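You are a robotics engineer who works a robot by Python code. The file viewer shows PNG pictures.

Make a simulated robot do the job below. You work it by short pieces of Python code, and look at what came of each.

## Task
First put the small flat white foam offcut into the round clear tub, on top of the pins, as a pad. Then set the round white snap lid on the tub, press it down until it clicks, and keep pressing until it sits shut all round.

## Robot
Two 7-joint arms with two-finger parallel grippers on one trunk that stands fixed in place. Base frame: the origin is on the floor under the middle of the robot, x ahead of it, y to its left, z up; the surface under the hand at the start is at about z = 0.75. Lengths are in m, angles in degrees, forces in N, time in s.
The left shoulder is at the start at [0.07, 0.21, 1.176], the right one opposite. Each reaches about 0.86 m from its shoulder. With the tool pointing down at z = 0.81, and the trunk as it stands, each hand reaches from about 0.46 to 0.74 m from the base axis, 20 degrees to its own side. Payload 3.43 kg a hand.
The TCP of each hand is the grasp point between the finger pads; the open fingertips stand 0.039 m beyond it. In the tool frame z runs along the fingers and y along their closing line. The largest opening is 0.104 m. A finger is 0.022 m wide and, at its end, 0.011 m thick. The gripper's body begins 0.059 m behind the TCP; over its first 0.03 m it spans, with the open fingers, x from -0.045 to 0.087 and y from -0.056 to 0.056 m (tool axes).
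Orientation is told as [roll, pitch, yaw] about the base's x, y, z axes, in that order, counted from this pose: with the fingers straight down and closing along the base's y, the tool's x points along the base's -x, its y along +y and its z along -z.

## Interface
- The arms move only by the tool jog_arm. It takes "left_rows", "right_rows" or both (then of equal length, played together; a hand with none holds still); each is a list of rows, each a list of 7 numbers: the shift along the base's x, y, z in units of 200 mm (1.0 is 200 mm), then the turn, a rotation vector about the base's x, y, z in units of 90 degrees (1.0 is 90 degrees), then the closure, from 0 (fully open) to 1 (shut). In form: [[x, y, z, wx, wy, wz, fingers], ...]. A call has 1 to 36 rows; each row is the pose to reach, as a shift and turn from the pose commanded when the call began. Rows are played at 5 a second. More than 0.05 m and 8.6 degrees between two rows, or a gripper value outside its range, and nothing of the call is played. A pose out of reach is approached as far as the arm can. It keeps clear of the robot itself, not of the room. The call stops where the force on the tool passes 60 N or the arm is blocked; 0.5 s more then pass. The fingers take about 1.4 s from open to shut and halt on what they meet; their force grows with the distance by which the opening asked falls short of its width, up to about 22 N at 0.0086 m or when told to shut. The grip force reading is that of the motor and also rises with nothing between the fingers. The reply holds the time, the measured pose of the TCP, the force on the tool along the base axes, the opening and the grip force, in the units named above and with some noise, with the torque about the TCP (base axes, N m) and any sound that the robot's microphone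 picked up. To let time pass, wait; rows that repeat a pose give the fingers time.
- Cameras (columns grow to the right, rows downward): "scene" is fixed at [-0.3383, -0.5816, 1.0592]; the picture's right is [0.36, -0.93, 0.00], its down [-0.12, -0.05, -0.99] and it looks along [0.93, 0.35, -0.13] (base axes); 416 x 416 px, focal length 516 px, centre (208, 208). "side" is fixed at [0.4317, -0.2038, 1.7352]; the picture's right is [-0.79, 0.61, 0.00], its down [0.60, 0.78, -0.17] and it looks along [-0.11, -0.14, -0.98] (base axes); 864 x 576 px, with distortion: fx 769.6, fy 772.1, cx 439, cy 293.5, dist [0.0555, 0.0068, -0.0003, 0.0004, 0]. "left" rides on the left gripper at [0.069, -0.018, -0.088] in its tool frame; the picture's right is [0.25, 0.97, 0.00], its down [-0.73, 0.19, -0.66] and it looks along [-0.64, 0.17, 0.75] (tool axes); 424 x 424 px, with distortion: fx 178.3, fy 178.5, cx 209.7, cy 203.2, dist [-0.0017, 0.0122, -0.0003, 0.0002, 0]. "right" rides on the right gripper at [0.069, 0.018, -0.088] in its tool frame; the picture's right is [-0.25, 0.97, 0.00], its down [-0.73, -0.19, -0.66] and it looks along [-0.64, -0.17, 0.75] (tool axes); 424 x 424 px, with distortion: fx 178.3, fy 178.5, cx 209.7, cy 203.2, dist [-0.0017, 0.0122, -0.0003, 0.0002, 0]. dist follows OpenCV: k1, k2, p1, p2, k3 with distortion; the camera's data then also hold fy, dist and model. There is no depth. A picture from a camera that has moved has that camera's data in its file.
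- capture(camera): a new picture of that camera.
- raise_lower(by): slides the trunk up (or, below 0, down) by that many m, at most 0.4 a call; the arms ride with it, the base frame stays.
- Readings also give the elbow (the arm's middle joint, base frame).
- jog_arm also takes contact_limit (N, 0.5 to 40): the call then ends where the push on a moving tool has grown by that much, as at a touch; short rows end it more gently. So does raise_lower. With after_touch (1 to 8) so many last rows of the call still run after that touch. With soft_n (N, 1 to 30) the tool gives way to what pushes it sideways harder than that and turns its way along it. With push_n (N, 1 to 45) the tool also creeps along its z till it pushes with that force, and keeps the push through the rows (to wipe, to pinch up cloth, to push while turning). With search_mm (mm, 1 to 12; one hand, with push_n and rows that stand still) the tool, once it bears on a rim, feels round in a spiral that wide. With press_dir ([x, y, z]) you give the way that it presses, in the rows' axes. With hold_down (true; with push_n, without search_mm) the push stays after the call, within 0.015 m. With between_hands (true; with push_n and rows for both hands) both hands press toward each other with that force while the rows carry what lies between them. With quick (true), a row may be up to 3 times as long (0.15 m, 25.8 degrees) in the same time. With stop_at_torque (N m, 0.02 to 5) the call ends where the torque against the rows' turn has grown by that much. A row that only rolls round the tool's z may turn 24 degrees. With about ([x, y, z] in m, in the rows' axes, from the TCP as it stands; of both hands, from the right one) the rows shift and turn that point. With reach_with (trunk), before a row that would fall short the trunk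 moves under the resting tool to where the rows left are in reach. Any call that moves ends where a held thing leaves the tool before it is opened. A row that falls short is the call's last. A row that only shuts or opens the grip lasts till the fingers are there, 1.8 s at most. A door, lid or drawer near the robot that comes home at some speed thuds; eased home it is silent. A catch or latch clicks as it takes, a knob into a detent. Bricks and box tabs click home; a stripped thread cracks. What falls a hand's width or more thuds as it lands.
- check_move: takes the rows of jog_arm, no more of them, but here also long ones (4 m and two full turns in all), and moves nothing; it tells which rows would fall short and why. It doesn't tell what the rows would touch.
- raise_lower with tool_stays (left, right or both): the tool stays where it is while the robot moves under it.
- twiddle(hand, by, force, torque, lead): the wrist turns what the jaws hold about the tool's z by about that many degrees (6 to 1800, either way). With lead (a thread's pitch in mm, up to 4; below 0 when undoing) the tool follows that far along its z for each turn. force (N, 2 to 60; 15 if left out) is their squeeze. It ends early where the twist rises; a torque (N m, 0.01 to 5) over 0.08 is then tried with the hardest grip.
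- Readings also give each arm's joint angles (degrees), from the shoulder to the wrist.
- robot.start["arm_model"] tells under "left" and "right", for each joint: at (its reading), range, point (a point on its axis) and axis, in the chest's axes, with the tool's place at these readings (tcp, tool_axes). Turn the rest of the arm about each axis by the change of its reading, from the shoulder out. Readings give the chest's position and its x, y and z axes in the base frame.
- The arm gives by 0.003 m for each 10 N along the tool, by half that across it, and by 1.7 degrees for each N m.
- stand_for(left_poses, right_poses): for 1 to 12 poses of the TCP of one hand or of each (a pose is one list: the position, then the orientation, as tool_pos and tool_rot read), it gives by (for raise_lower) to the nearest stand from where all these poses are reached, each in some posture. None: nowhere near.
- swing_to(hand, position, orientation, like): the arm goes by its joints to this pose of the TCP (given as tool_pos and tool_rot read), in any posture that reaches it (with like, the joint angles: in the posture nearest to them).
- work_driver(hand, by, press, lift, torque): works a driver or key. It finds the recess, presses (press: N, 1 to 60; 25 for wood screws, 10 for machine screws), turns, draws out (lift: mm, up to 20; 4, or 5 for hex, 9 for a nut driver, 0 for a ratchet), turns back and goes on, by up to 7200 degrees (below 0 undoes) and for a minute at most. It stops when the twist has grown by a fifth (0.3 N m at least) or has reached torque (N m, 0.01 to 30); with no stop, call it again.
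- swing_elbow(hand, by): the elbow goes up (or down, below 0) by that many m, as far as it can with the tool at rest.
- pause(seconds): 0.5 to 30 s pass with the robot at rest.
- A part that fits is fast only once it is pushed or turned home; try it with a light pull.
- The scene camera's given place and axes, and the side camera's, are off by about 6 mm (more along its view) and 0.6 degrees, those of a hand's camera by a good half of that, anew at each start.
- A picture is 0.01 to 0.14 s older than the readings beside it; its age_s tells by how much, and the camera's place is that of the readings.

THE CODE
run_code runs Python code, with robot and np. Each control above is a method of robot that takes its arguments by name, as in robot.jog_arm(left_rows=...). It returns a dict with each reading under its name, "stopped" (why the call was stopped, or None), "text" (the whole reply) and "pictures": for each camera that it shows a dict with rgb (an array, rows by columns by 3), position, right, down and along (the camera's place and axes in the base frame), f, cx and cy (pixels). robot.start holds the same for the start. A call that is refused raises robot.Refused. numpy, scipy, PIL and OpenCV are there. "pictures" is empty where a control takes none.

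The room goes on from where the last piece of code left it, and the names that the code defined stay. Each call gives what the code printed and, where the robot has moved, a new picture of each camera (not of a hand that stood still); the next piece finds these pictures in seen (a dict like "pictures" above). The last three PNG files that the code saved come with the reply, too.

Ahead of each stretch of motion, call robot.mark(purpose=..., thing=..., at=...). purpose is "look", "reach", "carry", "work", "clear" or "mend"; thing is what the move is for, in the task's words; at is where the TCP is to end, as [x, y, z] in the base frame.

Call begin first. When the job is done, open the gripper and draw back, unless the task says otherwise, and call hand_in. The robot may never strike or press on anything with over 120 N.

Request:
begin()

```text
The code runs in /workdir/runs/start0.
time: 0.0
left_tool_pos: [0.5153, -0.0036, 1.1265]
left_tool_rot: [0.1, 0.1, 0.1]
left_force: [-0.4, -0.1, 0.3]
left_torque: [0.01, 0.03, 0.01]
left_width: 0.1041
left_finger_force: 0.1
left_joint angles: [144.5, -6.2, -140.6, 86.9, -33.0, 56.5, -172.1]
left_elbow: [0.2933, 0.1519, 1.4484]
right_tool_pos: [0.3715, -0.3918, 1.0291]
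right_tool_rot: [0.1, 0.1, 0.0]
right_force: [0.1, -0.5, 0.2]
right_torque: [0.0, -0.01, -0.01]
right_width: 0.1042
right_finger_force: 0.1
right_joint angles: [-17.6, 128.6, 13.9, 125.6, -61.0, 24.5, 143.0]
right_elbow: [0.1673, -0.4827, 1.3857]
trunk travel left (down, up): [-0.671, 0.269]
chest position: [0.0044, -0.0022, 1.1757]
chest axes: [[1.0, -0.0002, -0.0033], [0.0002, 1.0, 0.0019], [0.0033, -0.0019, 1.0]]
at 0 s; pictures: scene, right, left, side
```

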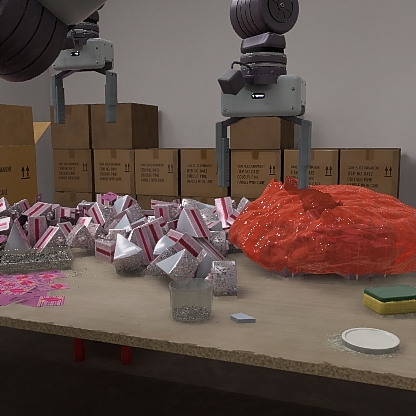

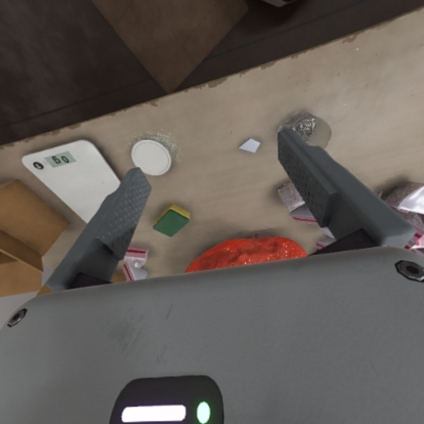

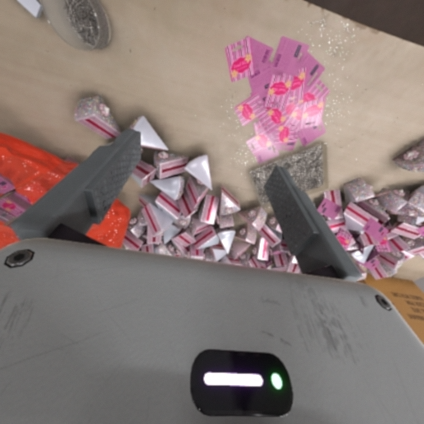

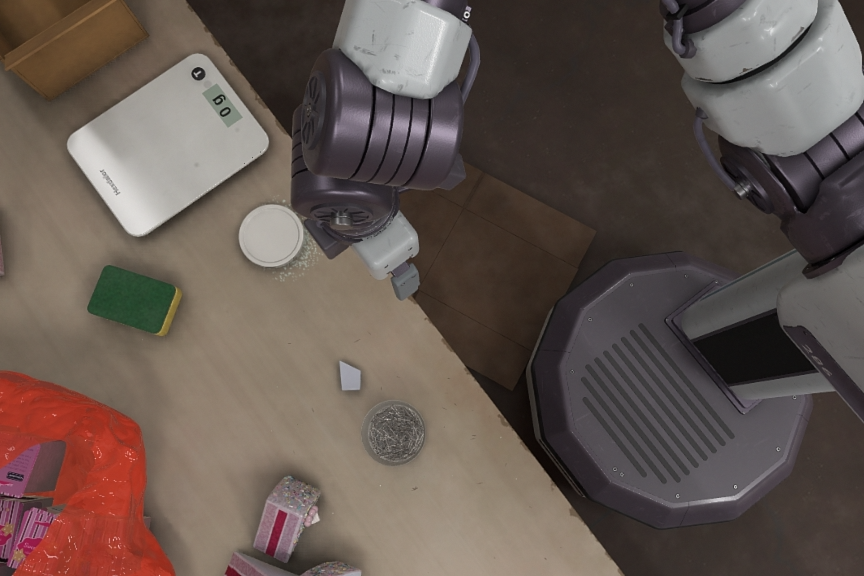

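```python
from PIL import Image
import cv2
P=robot.start['pictures']
for k,v in P.items():
    print(k,{a:(b if a!='rgb' else b.shape) for a,b in v.items()})
def crop(p,box,s,name):
    im=Image.fromarray(p['rgb'] if isinstance(p,dict) else p).crop(box)
    im=im.resize((im.width*s,im.height*s),Image.BICUBIC); im.save(name)
def stack(cam,n=8):
    ps=[robot.capture(camera=cam)['pictures'][cam] for i in range(n)]
    p=dict(ps[-1]); p['rgb']=np.mean([q['rgb'] for q in ps],0).round().astype(np.uint8); return p
S0={c:stack(c) for c in ['scene','side','right','left']}
crop(S0['side'],(320,340,450,480),7,'a.png')
crop(S0['scene'],(155,265,275,335),8,'b.png')
crop(S0['right'],(220,95,350,175),8,'c.png')
print(robot.start.keys())
```

```text
scene {'position': array([-0.3383, -0.5816,  1.0592]), 'right': array([ 0.3562, -0.9344,  0.    ]), 'down': array([-0.1229, -0.0468, -0.9913]), 'along': array([ 0.9263,  0.3531, -0.1315]), 'f': 516.3, 'cx': 208.0, 'cy': 208.0, 'age_s': 0.091, 'rgb': (416, 416, 3)}
right {'position': array([ 0.3032, -0.3737,  1.1159]), 'right': array([0.2537, 0.9673, 0.001 ]), 'down': array([ 0.73  , -0.1922,  0.6558]), 'along': array([ 0.6345, -0.1656, -0.7549]), 'f': 178.3, 'cx': 209.7, 'cy': 203.2, 'fy': 178.5, 'dist': array([-0.0017,  0.0122, -0.0003,  0.0002,  0.    ]), 'model': 'radial', 'age_s': 0.031, 'rgb': (424, 424, 3)}
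left {'position': array([ 0.4455, -0.0215,  1.2171]), 'right': array([-0.2533,  0.9674,  0.001 ]), 'down': array([0.7298, 0.1903, 0.6566]), 'along': array([ 0.635 ,  0.1671, -0.7542]), 'f': 178.3, 'cx': 209.7, 'cy': 203.2, 'fy': 178.5, 'dist': array([-0.0017,  0.0122, -0.0003,  0.0002,  0.    ]), 'model': 'radial', 'age_s': 0.049, 'rgb': (424, 424, 3)}
side {'position': array([ 0.4317, -0.2038,  1.7352]), 'right': array([-0.7945,  0.6073,  0.    ]), 'down': array([ 0.5979,  0.7822, -0.175 ]), 'along': array([-0.1063, -0.139 , -0.9846]), 'f': 769.6, 'cx': 439.0, 'cy': 293.5, 'fy': 772.1, 'dist': array([ 0.0555,  0.0068, -0.0003,  0.0004,  0.    ]), 'model': 'radial', 'age_s': 0.084, 'rgb': (576, 864, 3)}
dict_keys(['stopped', 'text', 'time', 'left_tool_pos', 'left_tool_rot', 'left_force', 'left_torque', 'left_width', 'left_finger_force', 'left_joint angles', 'left_elbow', 'right_tool_pos', 'right_tool_rot', 'right_force', 'right_torque', 'right_width', 'right_finger_force', 'right_joint angles', 'right_elbow', 'trunk travel left (down, up)', 'chest position', 'chest axes', 'pictures', 'arm_model'])
at 0 s; pictures: a.png, b.png, c.png
```

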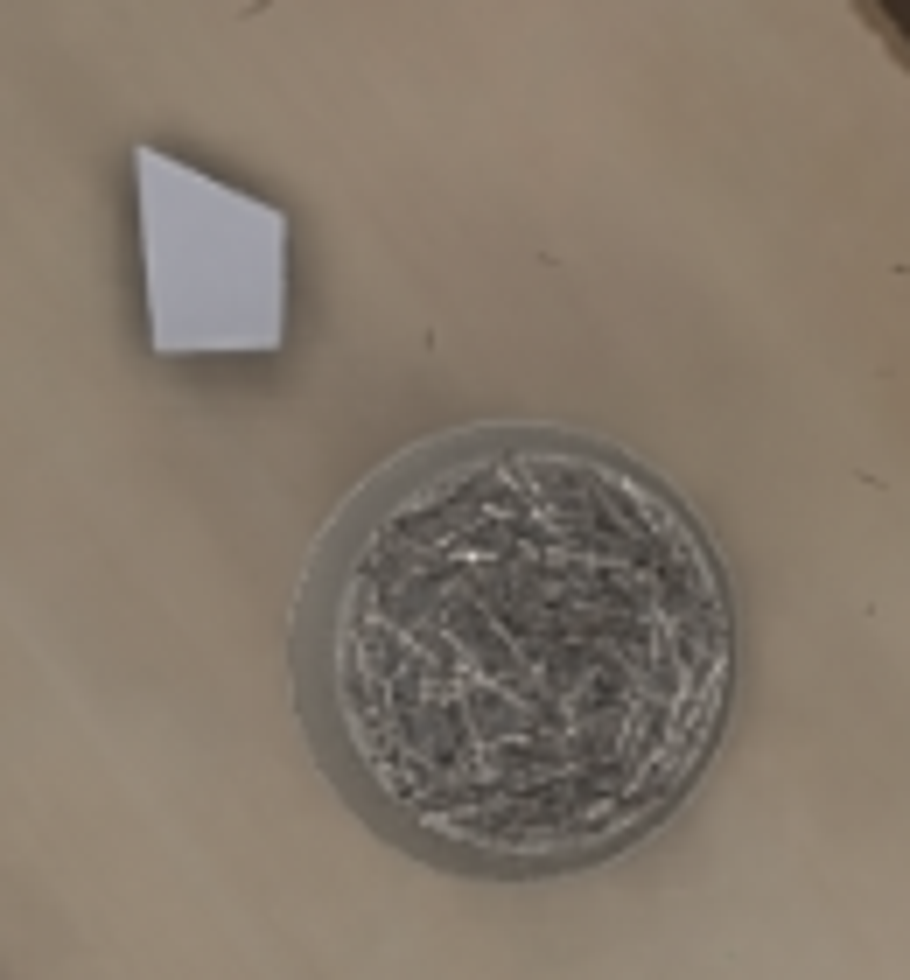

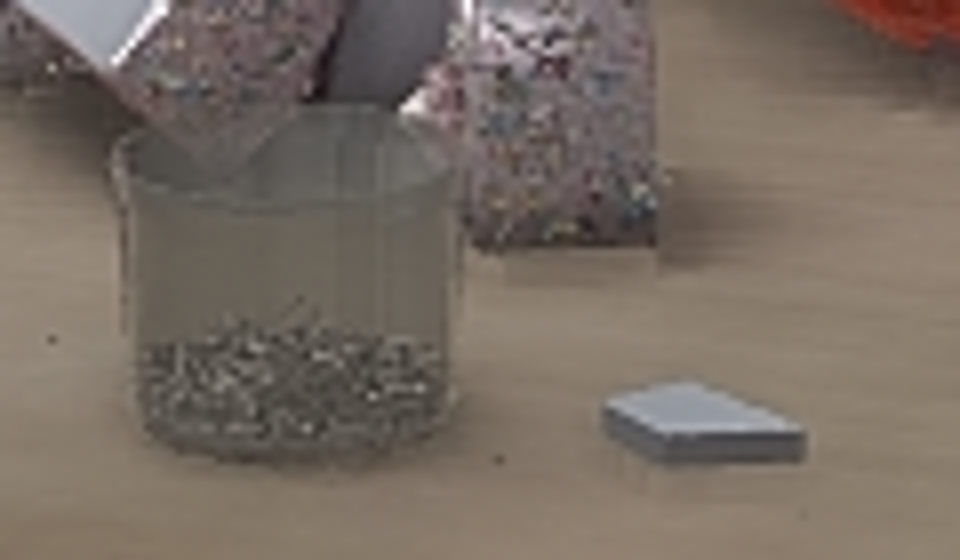

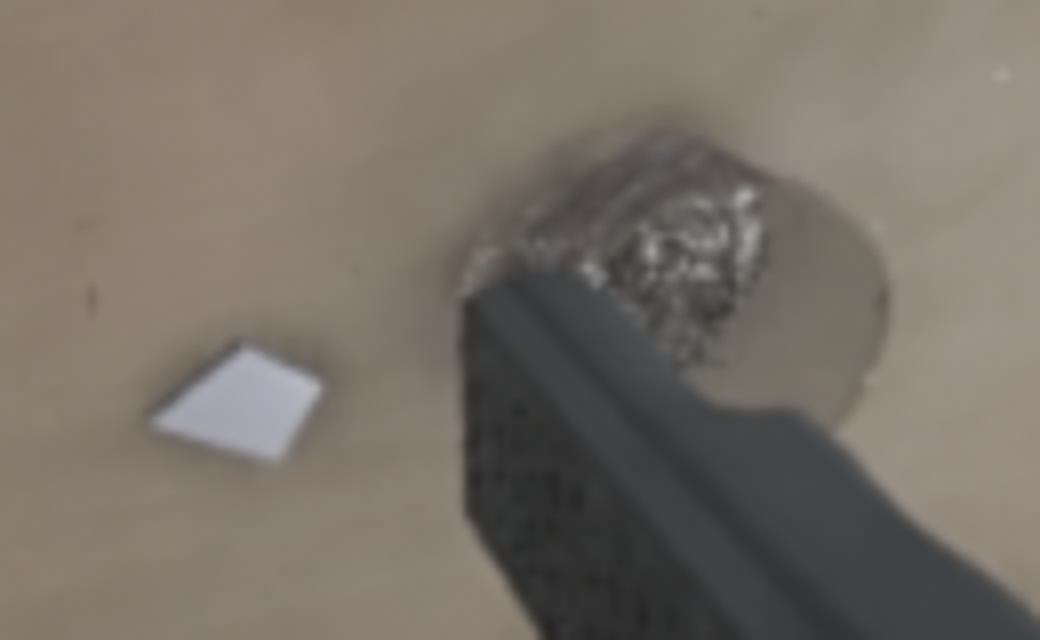

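```python
crop(S0['side'],(220,185,330,295),8,'a.png')
crop(S0['scene'],(320,310,416,370),10,'b.png')
crop(S0['right'],(115,120,195,190),10,'c.png')
def Kd(p):
    K=np.array([[p['f'],0,p['cx']],[0,p.get('fy',p['f']),p['cy']],[0,0,1.]])
    return K,np.array(p.get('dist',np.zeros(5)),float)
def ray(p,u,v):
    K,d=Kd(p)
    x,y=cv2.undistortPoints(np.array([[[u,v]]],float),K,d)[0,0]
    r=x*p['right']+y*p['down']+p['along']; return r/np.linalg.norm(r)
def onz(p,u,v,z):
    r=ray(p,u,v); return p['position']+r*(z-p['position'][2])/r[2]
def proj(p,X):
    X=np.atleast_2d(X)-p['position']; K,d=Kd(p)
    C=np.stack([X@p['right'],X@p['down'],X@p['along']],1)
    return cv2.projectPoints(C,np.zeros(3),np.zeros(3),K,d)[0][:,0]
def tri(obs):
    A=np.zeros((3,3));b=np.zeros(3)
    for p,u,v in obs:
        r=ray(p,u,v);M=np.eye(3)-np.outer(r,r);A+=M;b+=M@p['position']
    X=np.linalg.solve(A,b)
    return X,[np.round(proj(p,X)[0]-[u,v],1) for p,u,v in obs]
np.set_printoptions(precision=4,suppress=True)
def c2(box,s,x,y): return (box[0]+x/s,box[1]+y/s)
fs=[(137,145),(286,216),(279,347),(156,351)]
fr=[(150,424),(246,343),(324,384),(279,464)]
fc=[(806,431),(660,433),(603,403),(690,381)]
for a,b,c in zip(fs,fr,fc):
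    A=(S0['side'],*c2((320,340),7,*a));B=(S0['right'],*c2((220,95),8,*b));C=(S0['scene'],*c2((155,265),8,*c))
    print(tri([A,B,C]), onz(*A,0.757),onz(*B,0.757),tri([A,C])[0],tri([B,C])[0])
```

```text
(array([ 0.477 , -0.3538,  0.7555]), [array([-0.4, -3.2]), array([0.6, 1.8]), array([-2. ,  1.3])]) [ 0.4789 -0.3499  0.757 ] [ 0.4719 -0.3544  0.757 ] [ 0.48   -0.3532  0.7562] [ 0.4713 -0.3566  0.7599]
(array([ 0.4624, -0.3266,  0.7563]), [array([ 0.2, -3.4]), array([0.8, 2.3]), array([-1.7,  1.4])]) [ 0.465  -0.3232  0.757 ] [ 0.4569 -0.3278  0.757 ] [ 0.4659 -0.3257  0.7571] [ 0.4555 -0.33    0.7615]
(array([ 0.4779, -0.3084,  0.7557]), [array([-0.2, -3.1]), array([0.6, 2. ]), array([-1.8,  1.3])]) [ 0.4799 -0.3051  0.757 ] [ 0.4727 -0.3095  0.757 ] [ 0.481  -0.3078  0.7566] [ 0.4715 -0.3119  0.7606]
(array([ 0.4965, -0.3218,  0.7563]), [array([-0.8, -3.1]), array([0.6, 1.7]), array([-2.1,  1.3])]) [ 0.4979 -0.3179  0.757 ] [ 0.4918 -0.3227  0.757 ] [ 0.4991 -0.3212  0.7572] [ 0.4904 -0.3253  0.7609]
at 0 s; pictures: a.png, b.png, c.png
```

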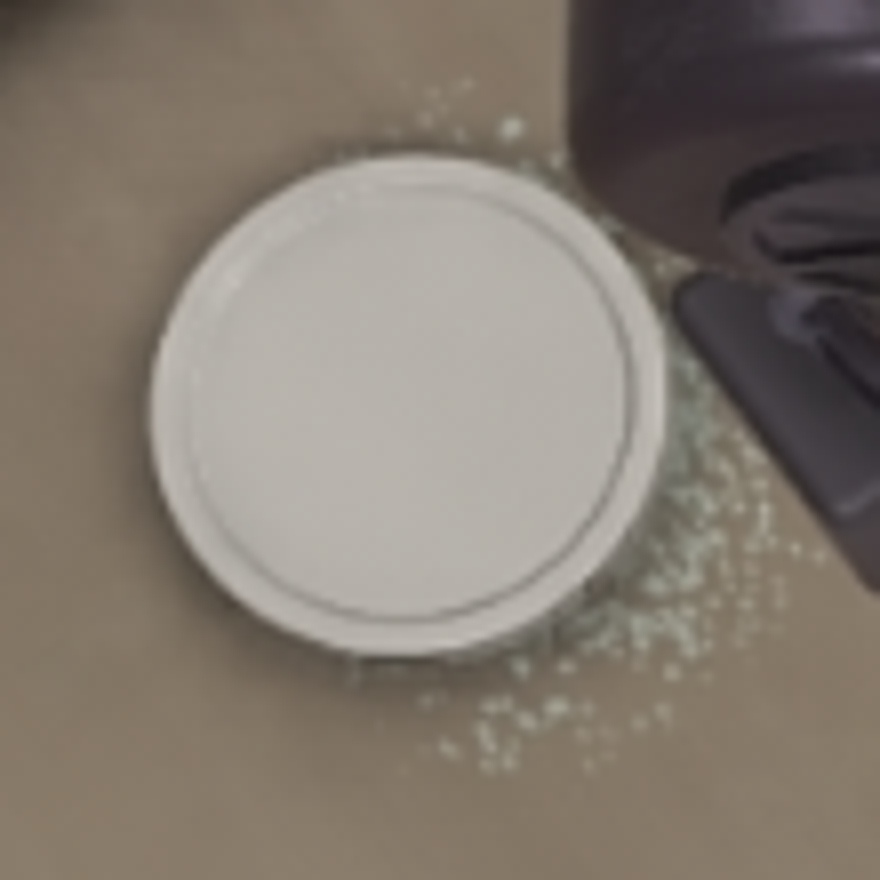

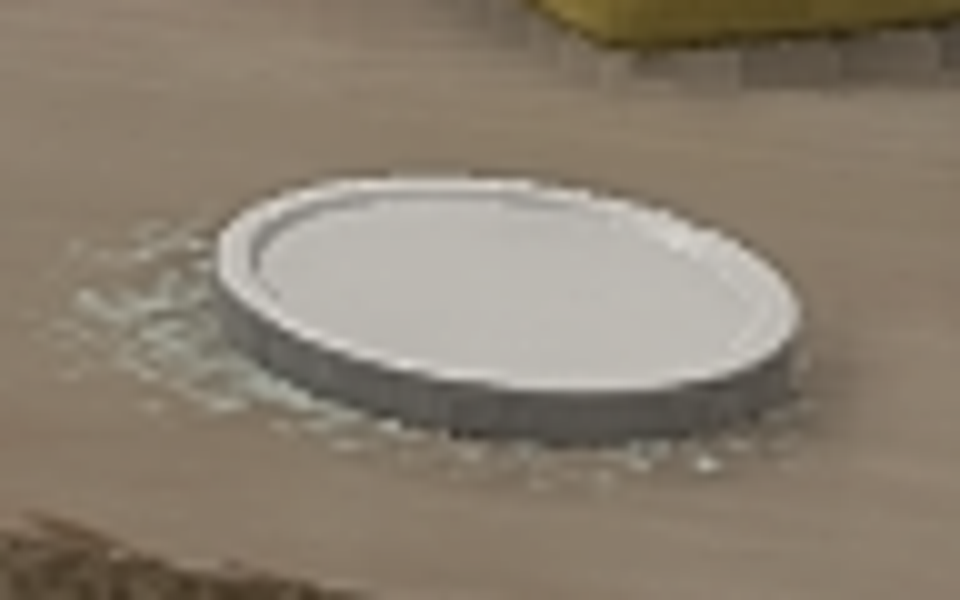

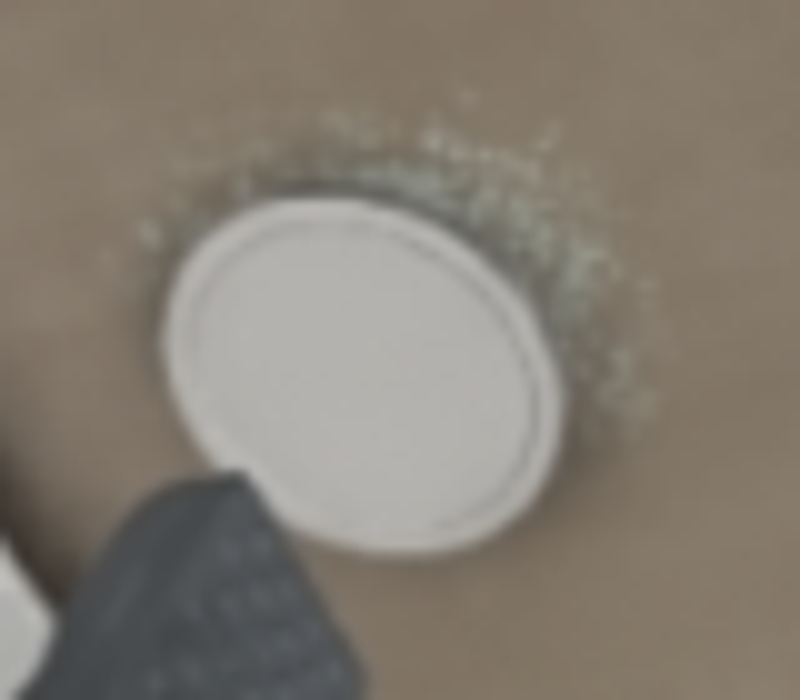

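```python
from scipy.optimize import least_squares
def circ(p,pts,z):
    X=np.array([onz(p,u,v,z)[:2] for u,v in pts])
    r=least_squares(lambda q:np.linalg.norm(X-q[:2],axis=1)-q[2],[*X.mean(0),0.04])
    return r.x,np.abs(r.fun).max().round(4)
def cs(box,s,l): return [c2(box,s,*a) for a in l]
ls=cs((220,185),8,[(149,405),(410,153),(667,400),(400,657),(226,226),(590,585),(224,584)])
lc=cs((320,310),10,[(216,260),(430,175),(802,312),(590,392),(400,366),(660,210),(730,370),(290,195)])
lr=cs((115,120),10,[(163,340),(320,198),(563,410),(400,555),(500,270),(205,240),(525,508)])
for z in [0.755,0.76,0.765]:
    print(z,circ(S0['side'],ls,z),circ(S0['scene'],lc,z),circ(S0['right'],lr,z))
ts=cs((320,340),7,[(287,650),(515,419),(742,650),(515,882),(352,490),(680,490),(675,815)])
tc=cs((155,265),8,[(111,160),(290,207),(462,155),(330,103),(200,200),(400,193),(410,116)])
trr=cs((220,95),8,[(890,305),(790,180),(860,228),(870,380),(835,432)])
for z in [0.80,0.805,0.81]:
    print(z,circ(S0['side'],ts,z),circ(S0['scene'],tc,z),circ(S0['right'],trr,z))
tb=cs((155,265),8,[(136,415),(290,464),(452,405),(200,455),(400,445)])
for z in [0.745,0.75]: print(z,circ(S0['scene'],tb,z))
tp=cs((320,340),7,[(337,650),(535,452),(730,650),(535,855)])
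print(circ(S0['side'],tp,0.765))
crop(S0['left'],(0,0,130,70),8,'a.png')
```

```text
0.755 (array([ 0.4534, -0.5366,  0.0423]), np.float64(0.0006)) (array([ 0.4671, -0.5439,  0.0433]), np.float64(0.0011)) (array([ 0.4489, -0.5437,  0.0428]), np.float64(0.0005))
0.76 (array([ 0.4533, -0.5349,  0.0421]), np.float64(0.0006)) (array([ 0.4539, -0.5445,  0.0426]), np.float64(0.0011)) (array([ 0.4468, -0.5414,  0.0422]), np.float64(0.0005))
0.765 (array([ 0.4532, -0.5332,  0.0419]), np.float64(0.0006)) (array([ 0.4406, -0.5451,  0.0419]), np.float64(0.001)) (array([ 0.4448, -0.539 ,  0.0416]), np.float64(0.0005))
0.8 (array([ 0.476 , -0.2351,  0.0387]), np.float64(0.0002)) (array([ 0.4991, -0.2292,  0.0413]), np.float64(0.0016)) (array([ 0.4719, -0.2389,  0.0421]), np.float64(0.0008))
0.805 (array([ 0.4758, -0.235 ,  0.0385]), np.float64(0.0002)) (array([ 0.483 , -0.236 ,  0.0405]), np.float64(0.0016)) (array([ 0.4693, -0.241 ,  0.0414]), np.float64(0.0008))
0.81 (array([ 0.4756, -0.2348,  0.0383]), np.float64(0.0002)) (array([ 0.4668, -0.2428,  0.0397]), np.float64(0.0015)) (array([ 0.4666, -0.2431,  0.0407]), np.float64(0.0007))
0.745 (array([ 0.4864, -0.2355,  0.0354]), np.float64(0.0011))
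0.75 (array([ 0.4733, -0.241 ,  0.0349]), np.float64(0.0011))
(array([ 0.4754, -0.2339,  0.0348]), np.float64(0.0))
at 0 s; pictures: a.png
```

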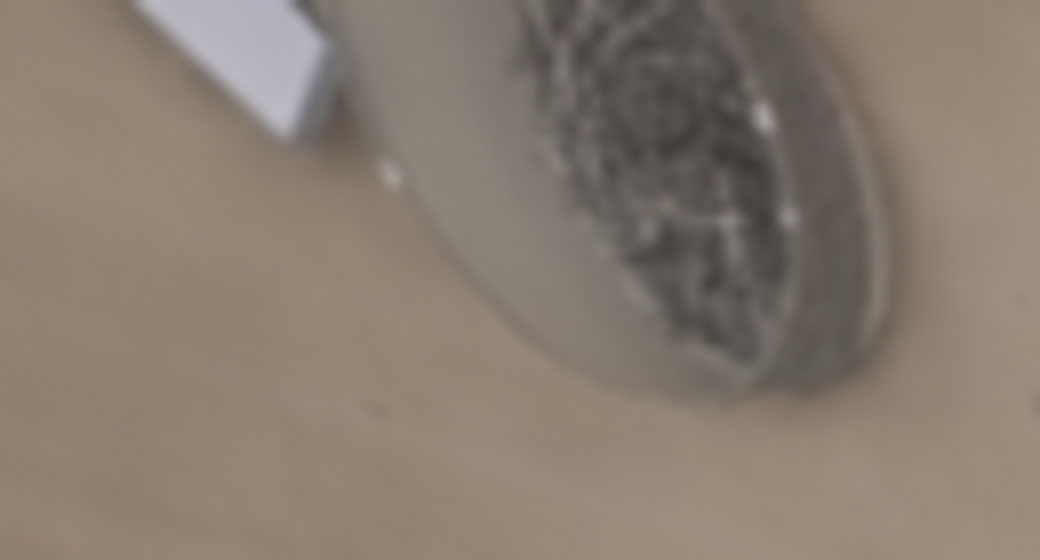

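```python
from scipy.spatial.transform import Rotation as Rot
for j in robot.start['arm_model']['right'].items() if isinstance(robot.start['arm_model']['right'],dict) else []: print(j)
cmd=dict(p=np.array(robot.start['right_tool_pos']),R=Rot.from_euler('xyz',robot.start['right_tool_rot'],degrees=True),g=0.0)
def G(w): return float(np.clip(1-w/0.104,0,1))
def mkrows(p,yaw,g,n,via=None,ease=True):
    p=np.array(p,float); R=Rot.from_euler('xyz',[0,0,yaw],degrees=True) if np.isscalar(yaw) else yaw
    rv=(R*cmd['R'].inv()).as_rotvec(degrees=True)
    ctrl=[cmd['p']]+[np.array(v,float) for v in (via or [])]+[p]
    rows=[]
    for i in range(1,n+1):
        t=i/n; s=(0.5-0.5*np.cos(np.pi*t))*0.7+0.3*t if ease else t
        c=list(ctrl)
        while len(c)>1: c=[a*(1-s)+b*s for a,b in zip(c[:-1],c[1:])]
        rows.append([*((c[0]-cmd['p'])/0.2),*(rv*s/90),float(np.clip(cmd['g']+(g-cmd['g'])*s,0,1))])
    return [[float(x) for x in r] for r in rows],p,R
def show(r):
    print({k:r[k] for k in r if k.startswith('right') or k in('stopped','time')})
    for l in r['text'].split('\n'):
        if not l.startswith(('left','right','trunk','chest','time')): print('  >',l)
def go(p,yaw,g,n,via=None,ease=True,**kw):
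    rows,p,R=mkrows(p,yaw,g,n,via,ease)
    r=robot.jog_arm(right_rows=rows,**kw)
    cmd.update(p=p,R=R,g=g)
    if r['stopped']: cmd['p']=np.array(r['right_tool_pos'])
    show(r); return r
for p,y in [([0.476,-0.325,0.85],55),([0.476,-0.325,0.79],55),([0.472,-0.238,0.81],55),([0.45,-0.54,0.79],55),([0.45,-0.54,0.79],0),([0.472,-0.238,0.84],0)]:
    print(p,y,robot.check_move(right_rows=mkrows(p,y,0.5,12)[0])['text'])
```

```text
('at', [-17.57, 128.65, 13.91, 125.62, -61.04, 24.55, 142.98])
('range', [[-66.0, 170.0], [-23.0, 147.0], [-147.0, 147.0], [2.0, 144.0], [-84.0, 84.0], [-115.0, 115.0], [-172.0, 172.0]])
('point', [[0.0661, -0.1366, 0.0007], [0.0661, -0.2072, 0.0009], [0.086, -0.2903, 0.0645], [0.1621, -0.4797, 0.2097], [0.338, -0.3677, 0.1247], [0.3635, -0.3868, 0.056], [0.3639, -0.387, 0.001]])
('axis', [[0.0, -1.0, 0.0019], [-0.9544, 0.0006, 0.2987], [0.1865, -0.7798, 0.5975], [-0.003, 0.6077, 0.7941], [0.7238, -0.5467, 0.4211], [0.6023, 0.7982, 0.001], [0.0056, -0.0029, -1.0]])
('slides', [False, False, False, False, False, False, False])
('tcp', [0.3647, -0.3874, -0.1435])
('tool_axes', [[-1.0, 0.0003, -0.0056], [0.0003, 1.0, -0.0029], [0.0056, -0.0029, -1.0]])
[0.476, -0.325, 0.85] 55 every row is in reach
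[0.476, -0.325, 0.79] 55 right hand would fall short: row 11, 12 (row 11: joint 1, 2 at its end (1 is at the shoulder); short by 0.008 m and 1.0 degrees; another posture of the arm reaches the last pose; with reach_with the robot looks for a place from which the rows are in reach)
[0.472, -0.238, 0.81] 55 right hand would fall short: row 10, 11, 12 (row 10: joint 1, 2 at its end (1 is at the shoulder); short by 0.013 m and 2.0 degrees; another posture of the arm reaches the last pose; with reach_with the robot looks for a place from which the rows are in reach)
[0.45, -0.54, 0.79] 55 every row is in reach
[0.45, -0.54, 0.79] 0 every row is in reach
[0.472, -0.238, 0.84] 0 right hand would fall short: row 11, 12 (row 11: joint 1, 2 at its end (1 is at the shoulder); short by 0.01 m and 0.0 degrees; another posture of the arm reaches the last pose; with reach_with the robot looks for a place from which the rows are in reach)
at 0 s; pictures: scene, side
```

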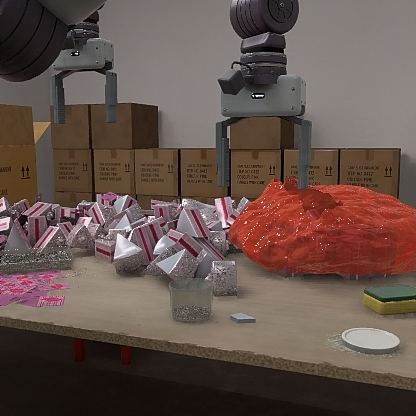

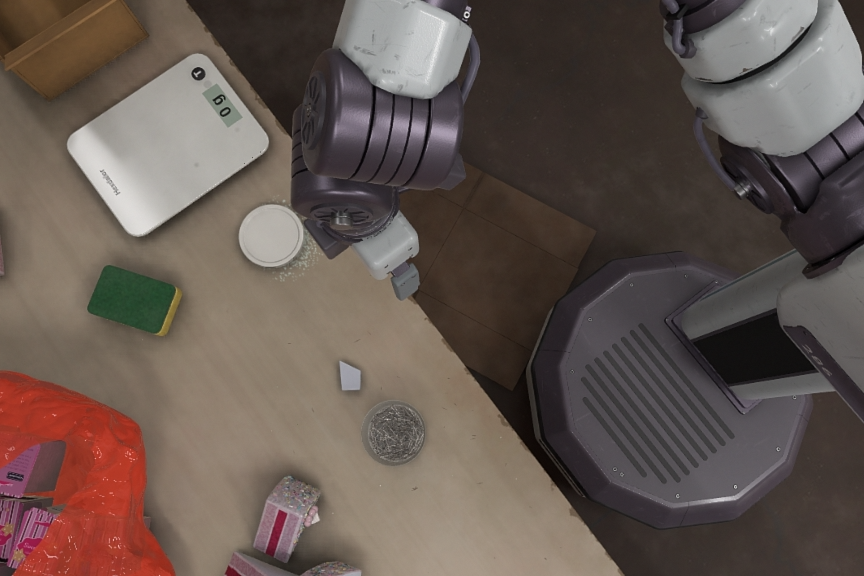

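```python
poses=[[0.476,-0.325,0.79,0,0,55],[0.472,-0.238,0.80,0,0,55],[0.45,-0.54,0.79,0,0,20],[0.472,-0.238,0.83,0,0,20]]
print(robot.stand_for(right_poses=poses)['text'])
def chain(l,d):
    rows=[]
    for p,y in l:
        rows.append([*map(float,(np.array(p)+[0,0,d]-cmd['p'])/0.2),0,0,y/90,0.5])
    return rows
seq=[([0.476,-0.325,0.86],55),([0.476,-0.325,0.785],55),([0.476,-0.325,0.87],55),([0.472,-0.238,0.87],55),([0.472,-0.238,0.795],55),([0.472,-0.238,0.87],55),([0.45,-0.54,0.86],20),([0.45,-0.54,0.785],20),([0.45,-0.54,0.87],20),([0.472,-0.238,0.87],20),([0.472,-0.238,0.82],20),([0.43,-0.238,0.82],20),([0.472,-0.2,0.82],20)]
for d in [0.04,0.08,0.12,0.16,0.2]:
    print(d,robot.check_move(right_rows=chain(seq,d))['text'])
```

```text
by: -0.1
0.04 right hand would fall short: row 5, 11, 13 (row 5: joint 1, 2 at its end (1 is at the shoulder); short by 0.034 m and 0.0 degrees; another posture of the arm reaches the last pose; with reach_with the robot looks for a place from which the rows are in reach)
0.08 right hand would fall short: row 13 (row 13: joint 1, 2 at its end (1 is at the shoulder); short by 0.016 m and 0.0 degrees; another posture of the arm reaches the last pose; with reach_with the robot looks for a place from which the rows are in reach)
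0.12 every row is in reach
0.16 every row is in reach
0.2 every row is in reach
at 0 s; pictures: scene, side
```

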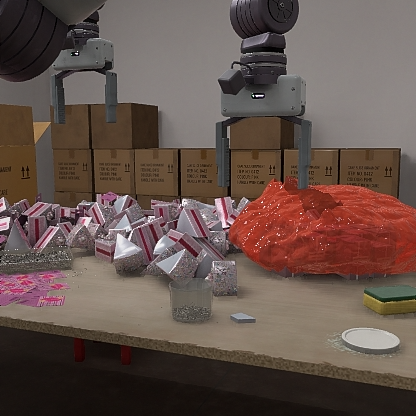

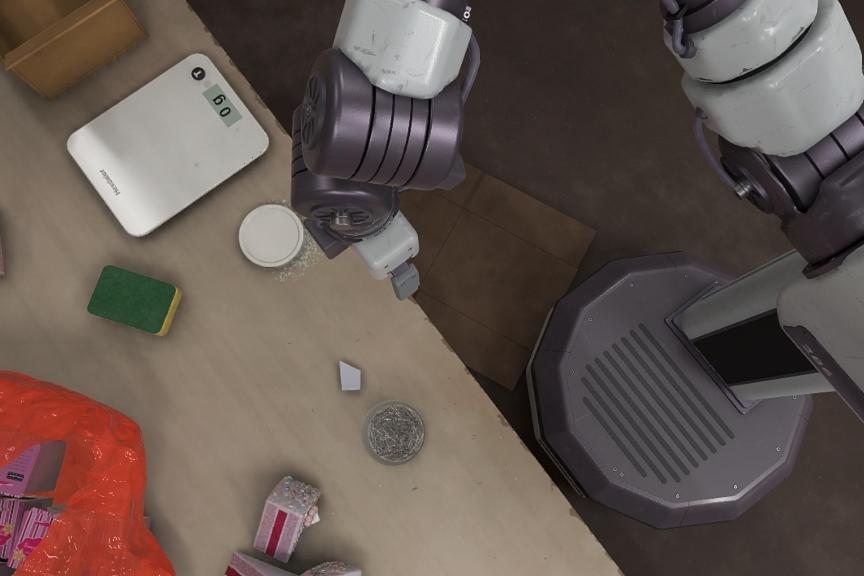

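```python
robot.mark(purpose='reach',thing='white foam offcut',at=[0.475,-0.326,0.79])
r=robot.raise_lower(by=-0.13); show(r)
cmd['p']=np.array(r['right_tool_pos']); cmd['R']=Rot.from_euler('xyz',r['right_tool_rot'],degrees=True)
S1={c:stack(c) for c in ['scene','side','right','left']}; r1=r
r=go([0.475,-0.326,0.845],55,G(0.05),10)
S2={c:stack(c) for c in ['scene','side','right','left']}; r2=r
crop(S1['right'],(0,0,424,260),3,'a.png')
crop(S2['right'],(0,0,424,300),3,'b.png')
```

```text
{'stopped': None, 'time': 2.1, 'right_tool_pos': [0.3725, -0.3909, 0.8991], 'right_tool_rot': [0.1, 0.1, 0.0], 'right_force': [-0.2, -0.2, -0.4], 'right_torque': [0.0, 0.0, 0.02], 'right_width': 0.1042, 'right_finger_force': 0.0, 'right_joint angles': [-17.6, 128.7, 14.0, 125.5, -61.1, 24.7, 142.9], 'right_elbow': [0.1673, -0.4799, 1.2521]}
{'stopped': None, 'time': 5.2, 'right_tool_pos': [0.4722, -0.3256, 0.8445], 'right_tool_rot': [0.1, 0.0, 54.7], 'right_force': [-0.1, 0.1, 0.1], 'right_torque': [0.03, 0.02, -0.01], 'right_width': 0.05, 'right_finger_force': 0.1, 'right_joint angles': [-45.0, 139.6, 30.9, 110.7, -54.6, 21.7, 95.1], 'right_elbow': [0.2889, -0.428, 1.2217], "right joints allow a turn about the tool's z of": [80.0, -270.0]}
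at 5 s; pictures: scene, right, left, side, a.png, b.png
```

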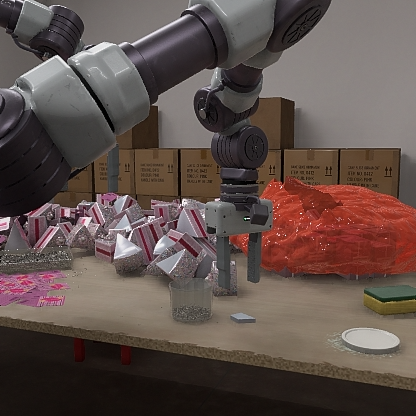

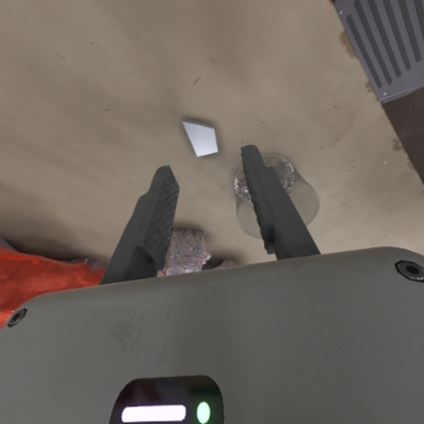

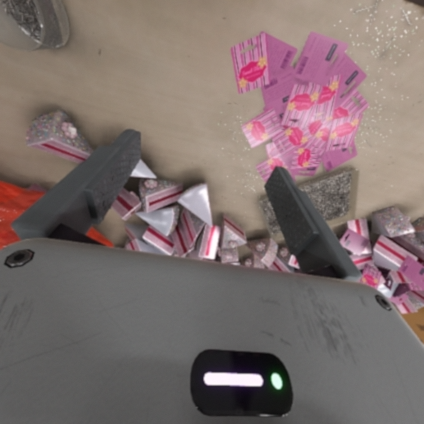

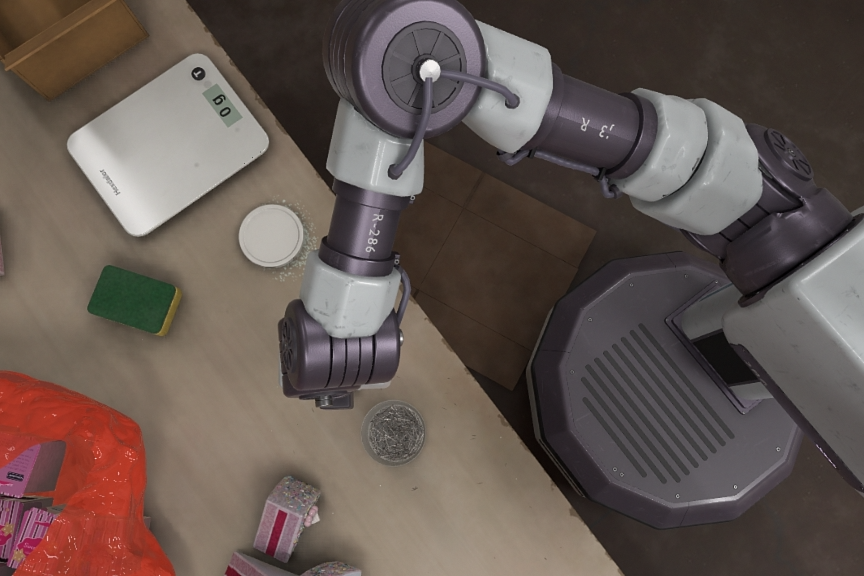

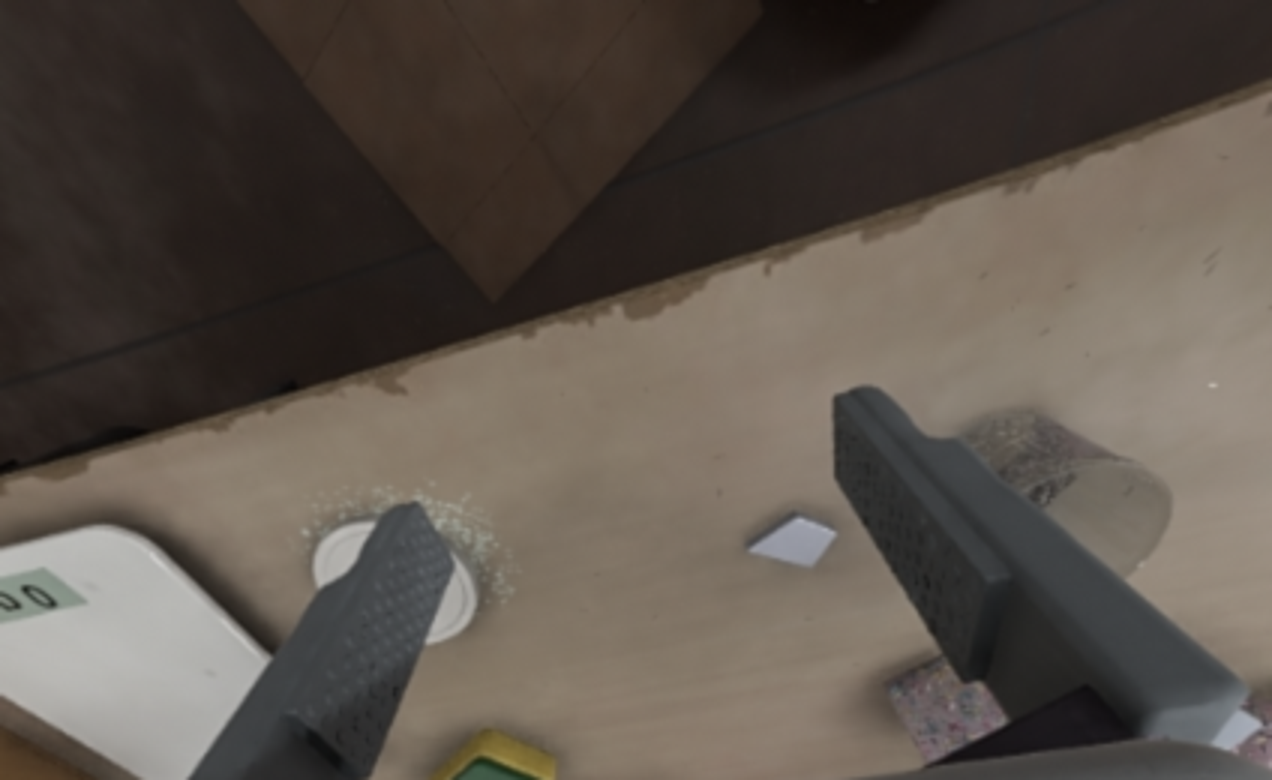

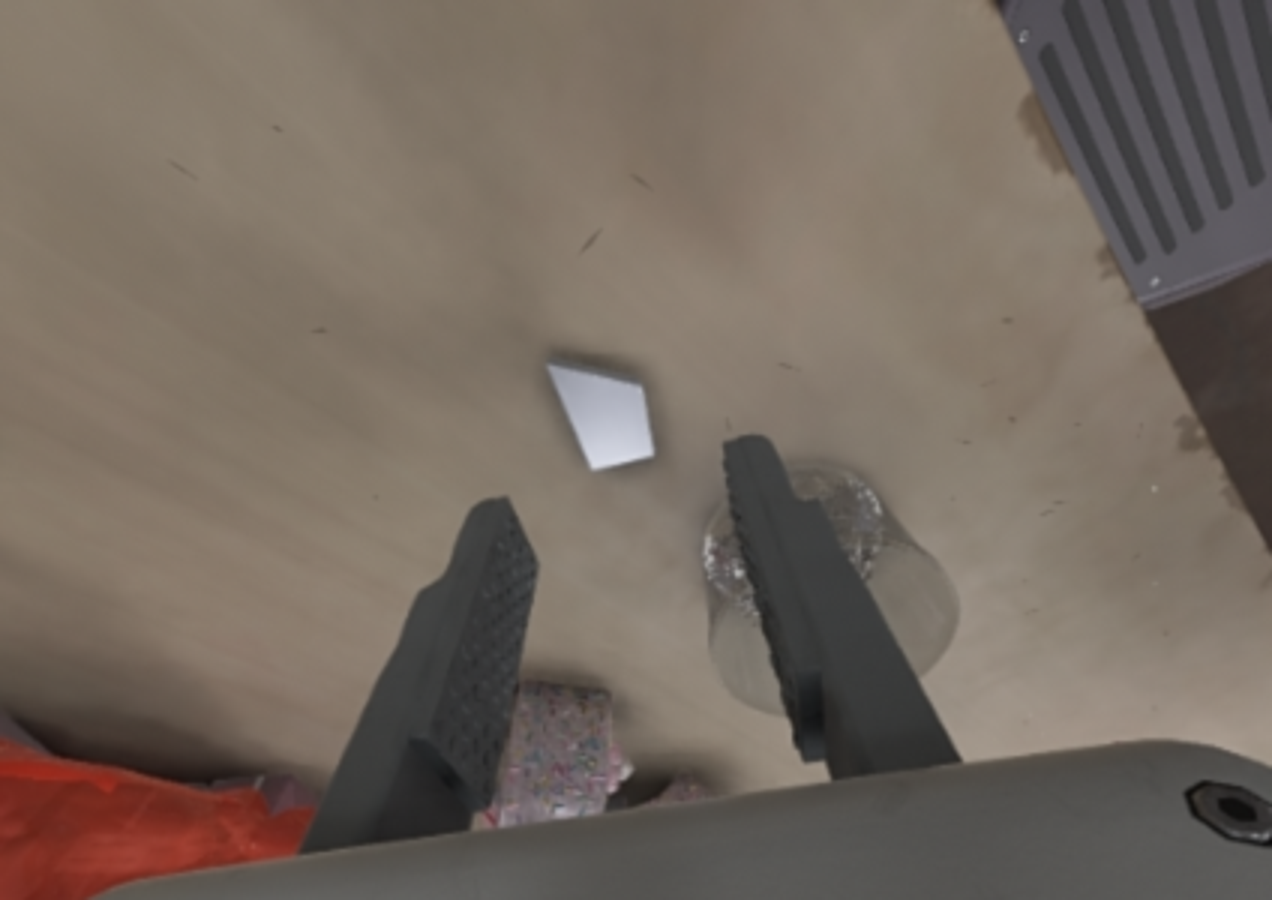

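```python
crop(S2['right'],(150,105,280,205),9,'a.png')
crop(S1['right'],(230,115,320,200),10,'b.png')
crop(S2['scene'],(160,230,280,330),8,'c.png')
def toolframe(r):
    R=Rot.from_euler('xyz',r['right_tool_rot'],degrees=True).as_matrix()@np.diag([-1,1,-1.])
    return np.array(r['right_tool_pos']),R
for rr,S in[(r1,S1),(r2,S2)]:
    t,R=toolframe(rr);w=rr['right_width']/2
    for q in [(0.011,w,0.039),(-0.011,w,0.039),(0.011,-w,0.039),(-0.011,-w,0.039)]:
        print(q,proj(S['right'],t+R@q),proj(S['scene'],t+R@q))
    print(R.T@(S['right']['position']-t))
```

```text
(0.011, 0.0521, 0.039) [[278.332  138.1045]] [[223.1535 275.8554]]
(-0.011, 0.0521, 0.039) [[278.5287 164.8694]] [[227.9417 272.3198]]
(0.011, -0.0521, 0.039) [[145.6485 170.4866]] [[293.422  282.9144]]
(-0.011, -0.0521, 0.039) [[157.5725 191.4332]] [[296.521  279.0104]]
[ 0.0706  0.0172 -0.0872]
(0.011, 0.025, 0.039) [[238.1949 143.4202]] [[229.0947 294.6315]]
(-0.011, 0.025, 0.039) [[242.3495 169.0989]] [[221.3841 291.4007]]
(0.011, -0.025, 0.039) [[174.228  159.3723]] [[252.8212 289.811 ]]
(-0.011, -0.025, 0.039) [[184.0193 182.1704]] [[244.8688 286.777 ]]
[ 0.0672  0.0184 -0.0878]
at 5 s; pictures: a.png, b.png, c.png
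```

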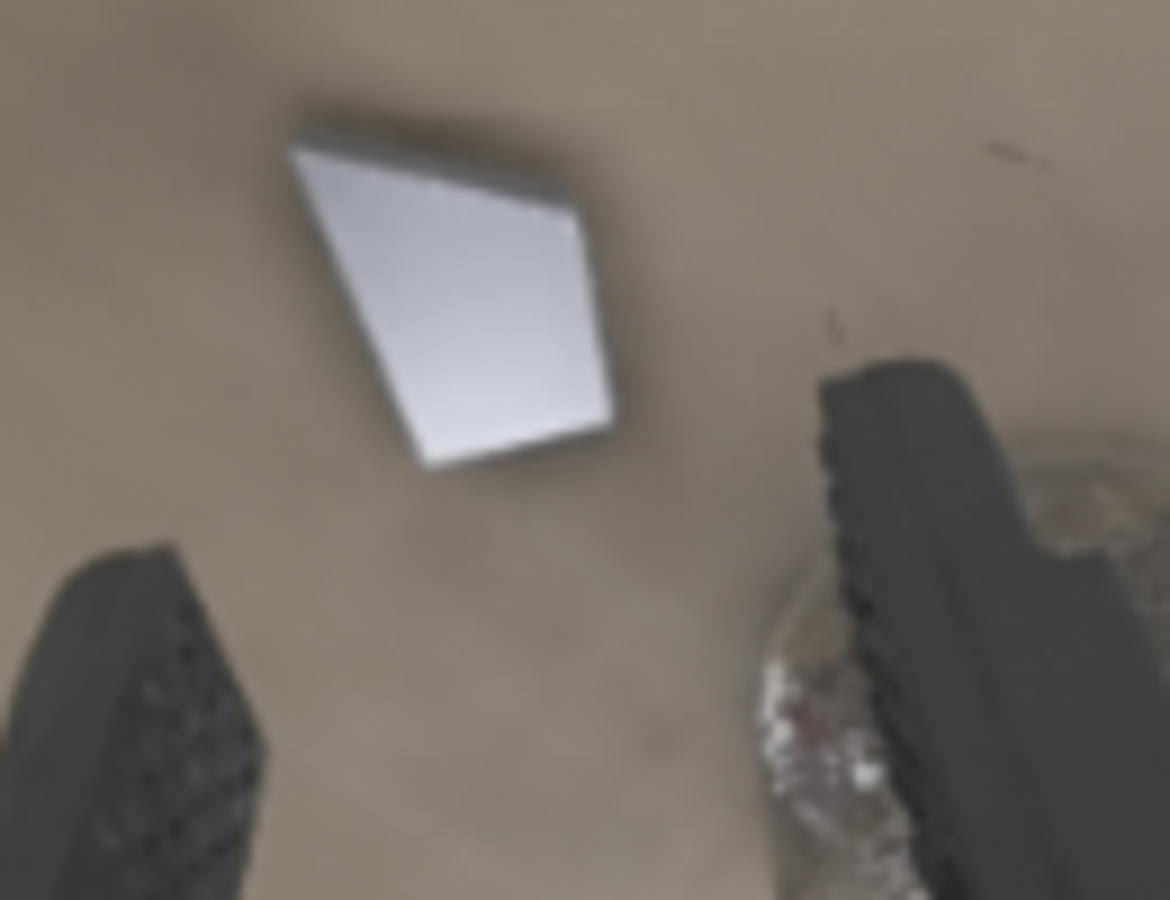

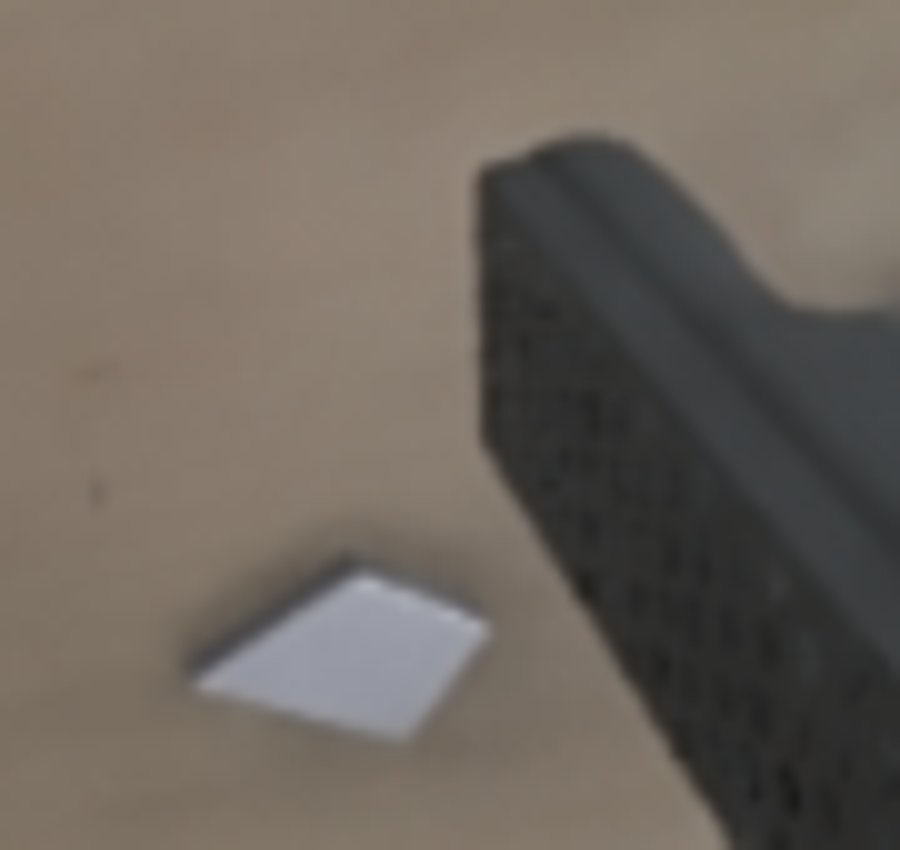

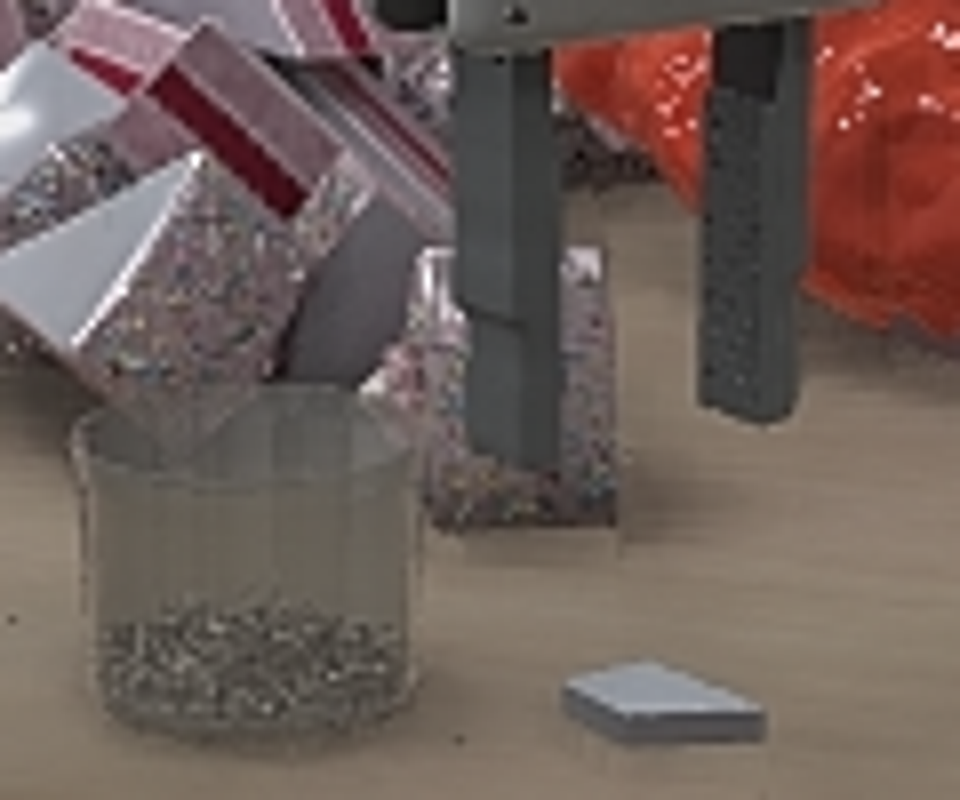

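```python
for i in range(4):
    c=robot.capture(camera='right'); print(c.keys() if i==0 else '',c.get('time'),c.get('right_tool_pos'),c.get('right_tool_rot'),c['pictures']['right']['position'],c['pictures']['right']['along'])
print(c['text'])
print(S2['right']['position'],S1['right']['position'],r2['pictures'].keys())
```

```text
dict_keys(['stopped', 'text', 'taken', 'pictures']) None None None [ 0.4185 -0.3699  0.9323] [ 0.5028  0.4223 -0.7542]
 None None None [ 0.4185 -0.3699  0.9323] [ 0.5028  0.4223 -0.7542]
 None None None [ 0.4185 -0.3699  0.9323] [ 0.5028  0.4223 -0.7542]
 None None None [ 0.4185 -0.3699  0.9323] [ 0.5028  0.4223 -0.7542]
taken
[ 0.4185 -0.3699  0.9323] [ 0.3021 -0.3739  0.9865] dict_keys([])
at 5 s; pictures: none, as the robot has not moved
```

```python
crop(S1['scene'],(200,200,320,300),8,'a.png')
crop(S0['scene'],(200,110,320,210),8,'b.png')
crop(S1['right'],(100,145,190,225),10,'c.png')
t,R=toolframe(robot.start);w=0.052
for q in [(0.011,w,0.039),(-0.011,w,0.039),(0.011,-w,0.039),(-0.011,-w,0.039)]:
    print(q,proj(S0['scene'],t+R@q))
print(S0['right']['position'],seen['right']['position'])
```

```text
(0.011, 0.052, 0.039) [[223.9314 187.9498]]
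(-0.011, 0.052, 0.039) [[228.8143 186.6801]]
(0.011, -0.052, 0.039) [[295.9264 190.6023]]
(-0.011, -0.052, 0.039) [[299.0332 189.1938]]
[ 0.3032 -0.3737  1.1159] [ 0.4185 -0.3699  0.9323]
at 5 s; pictures: a.png, b.png, c.png
```

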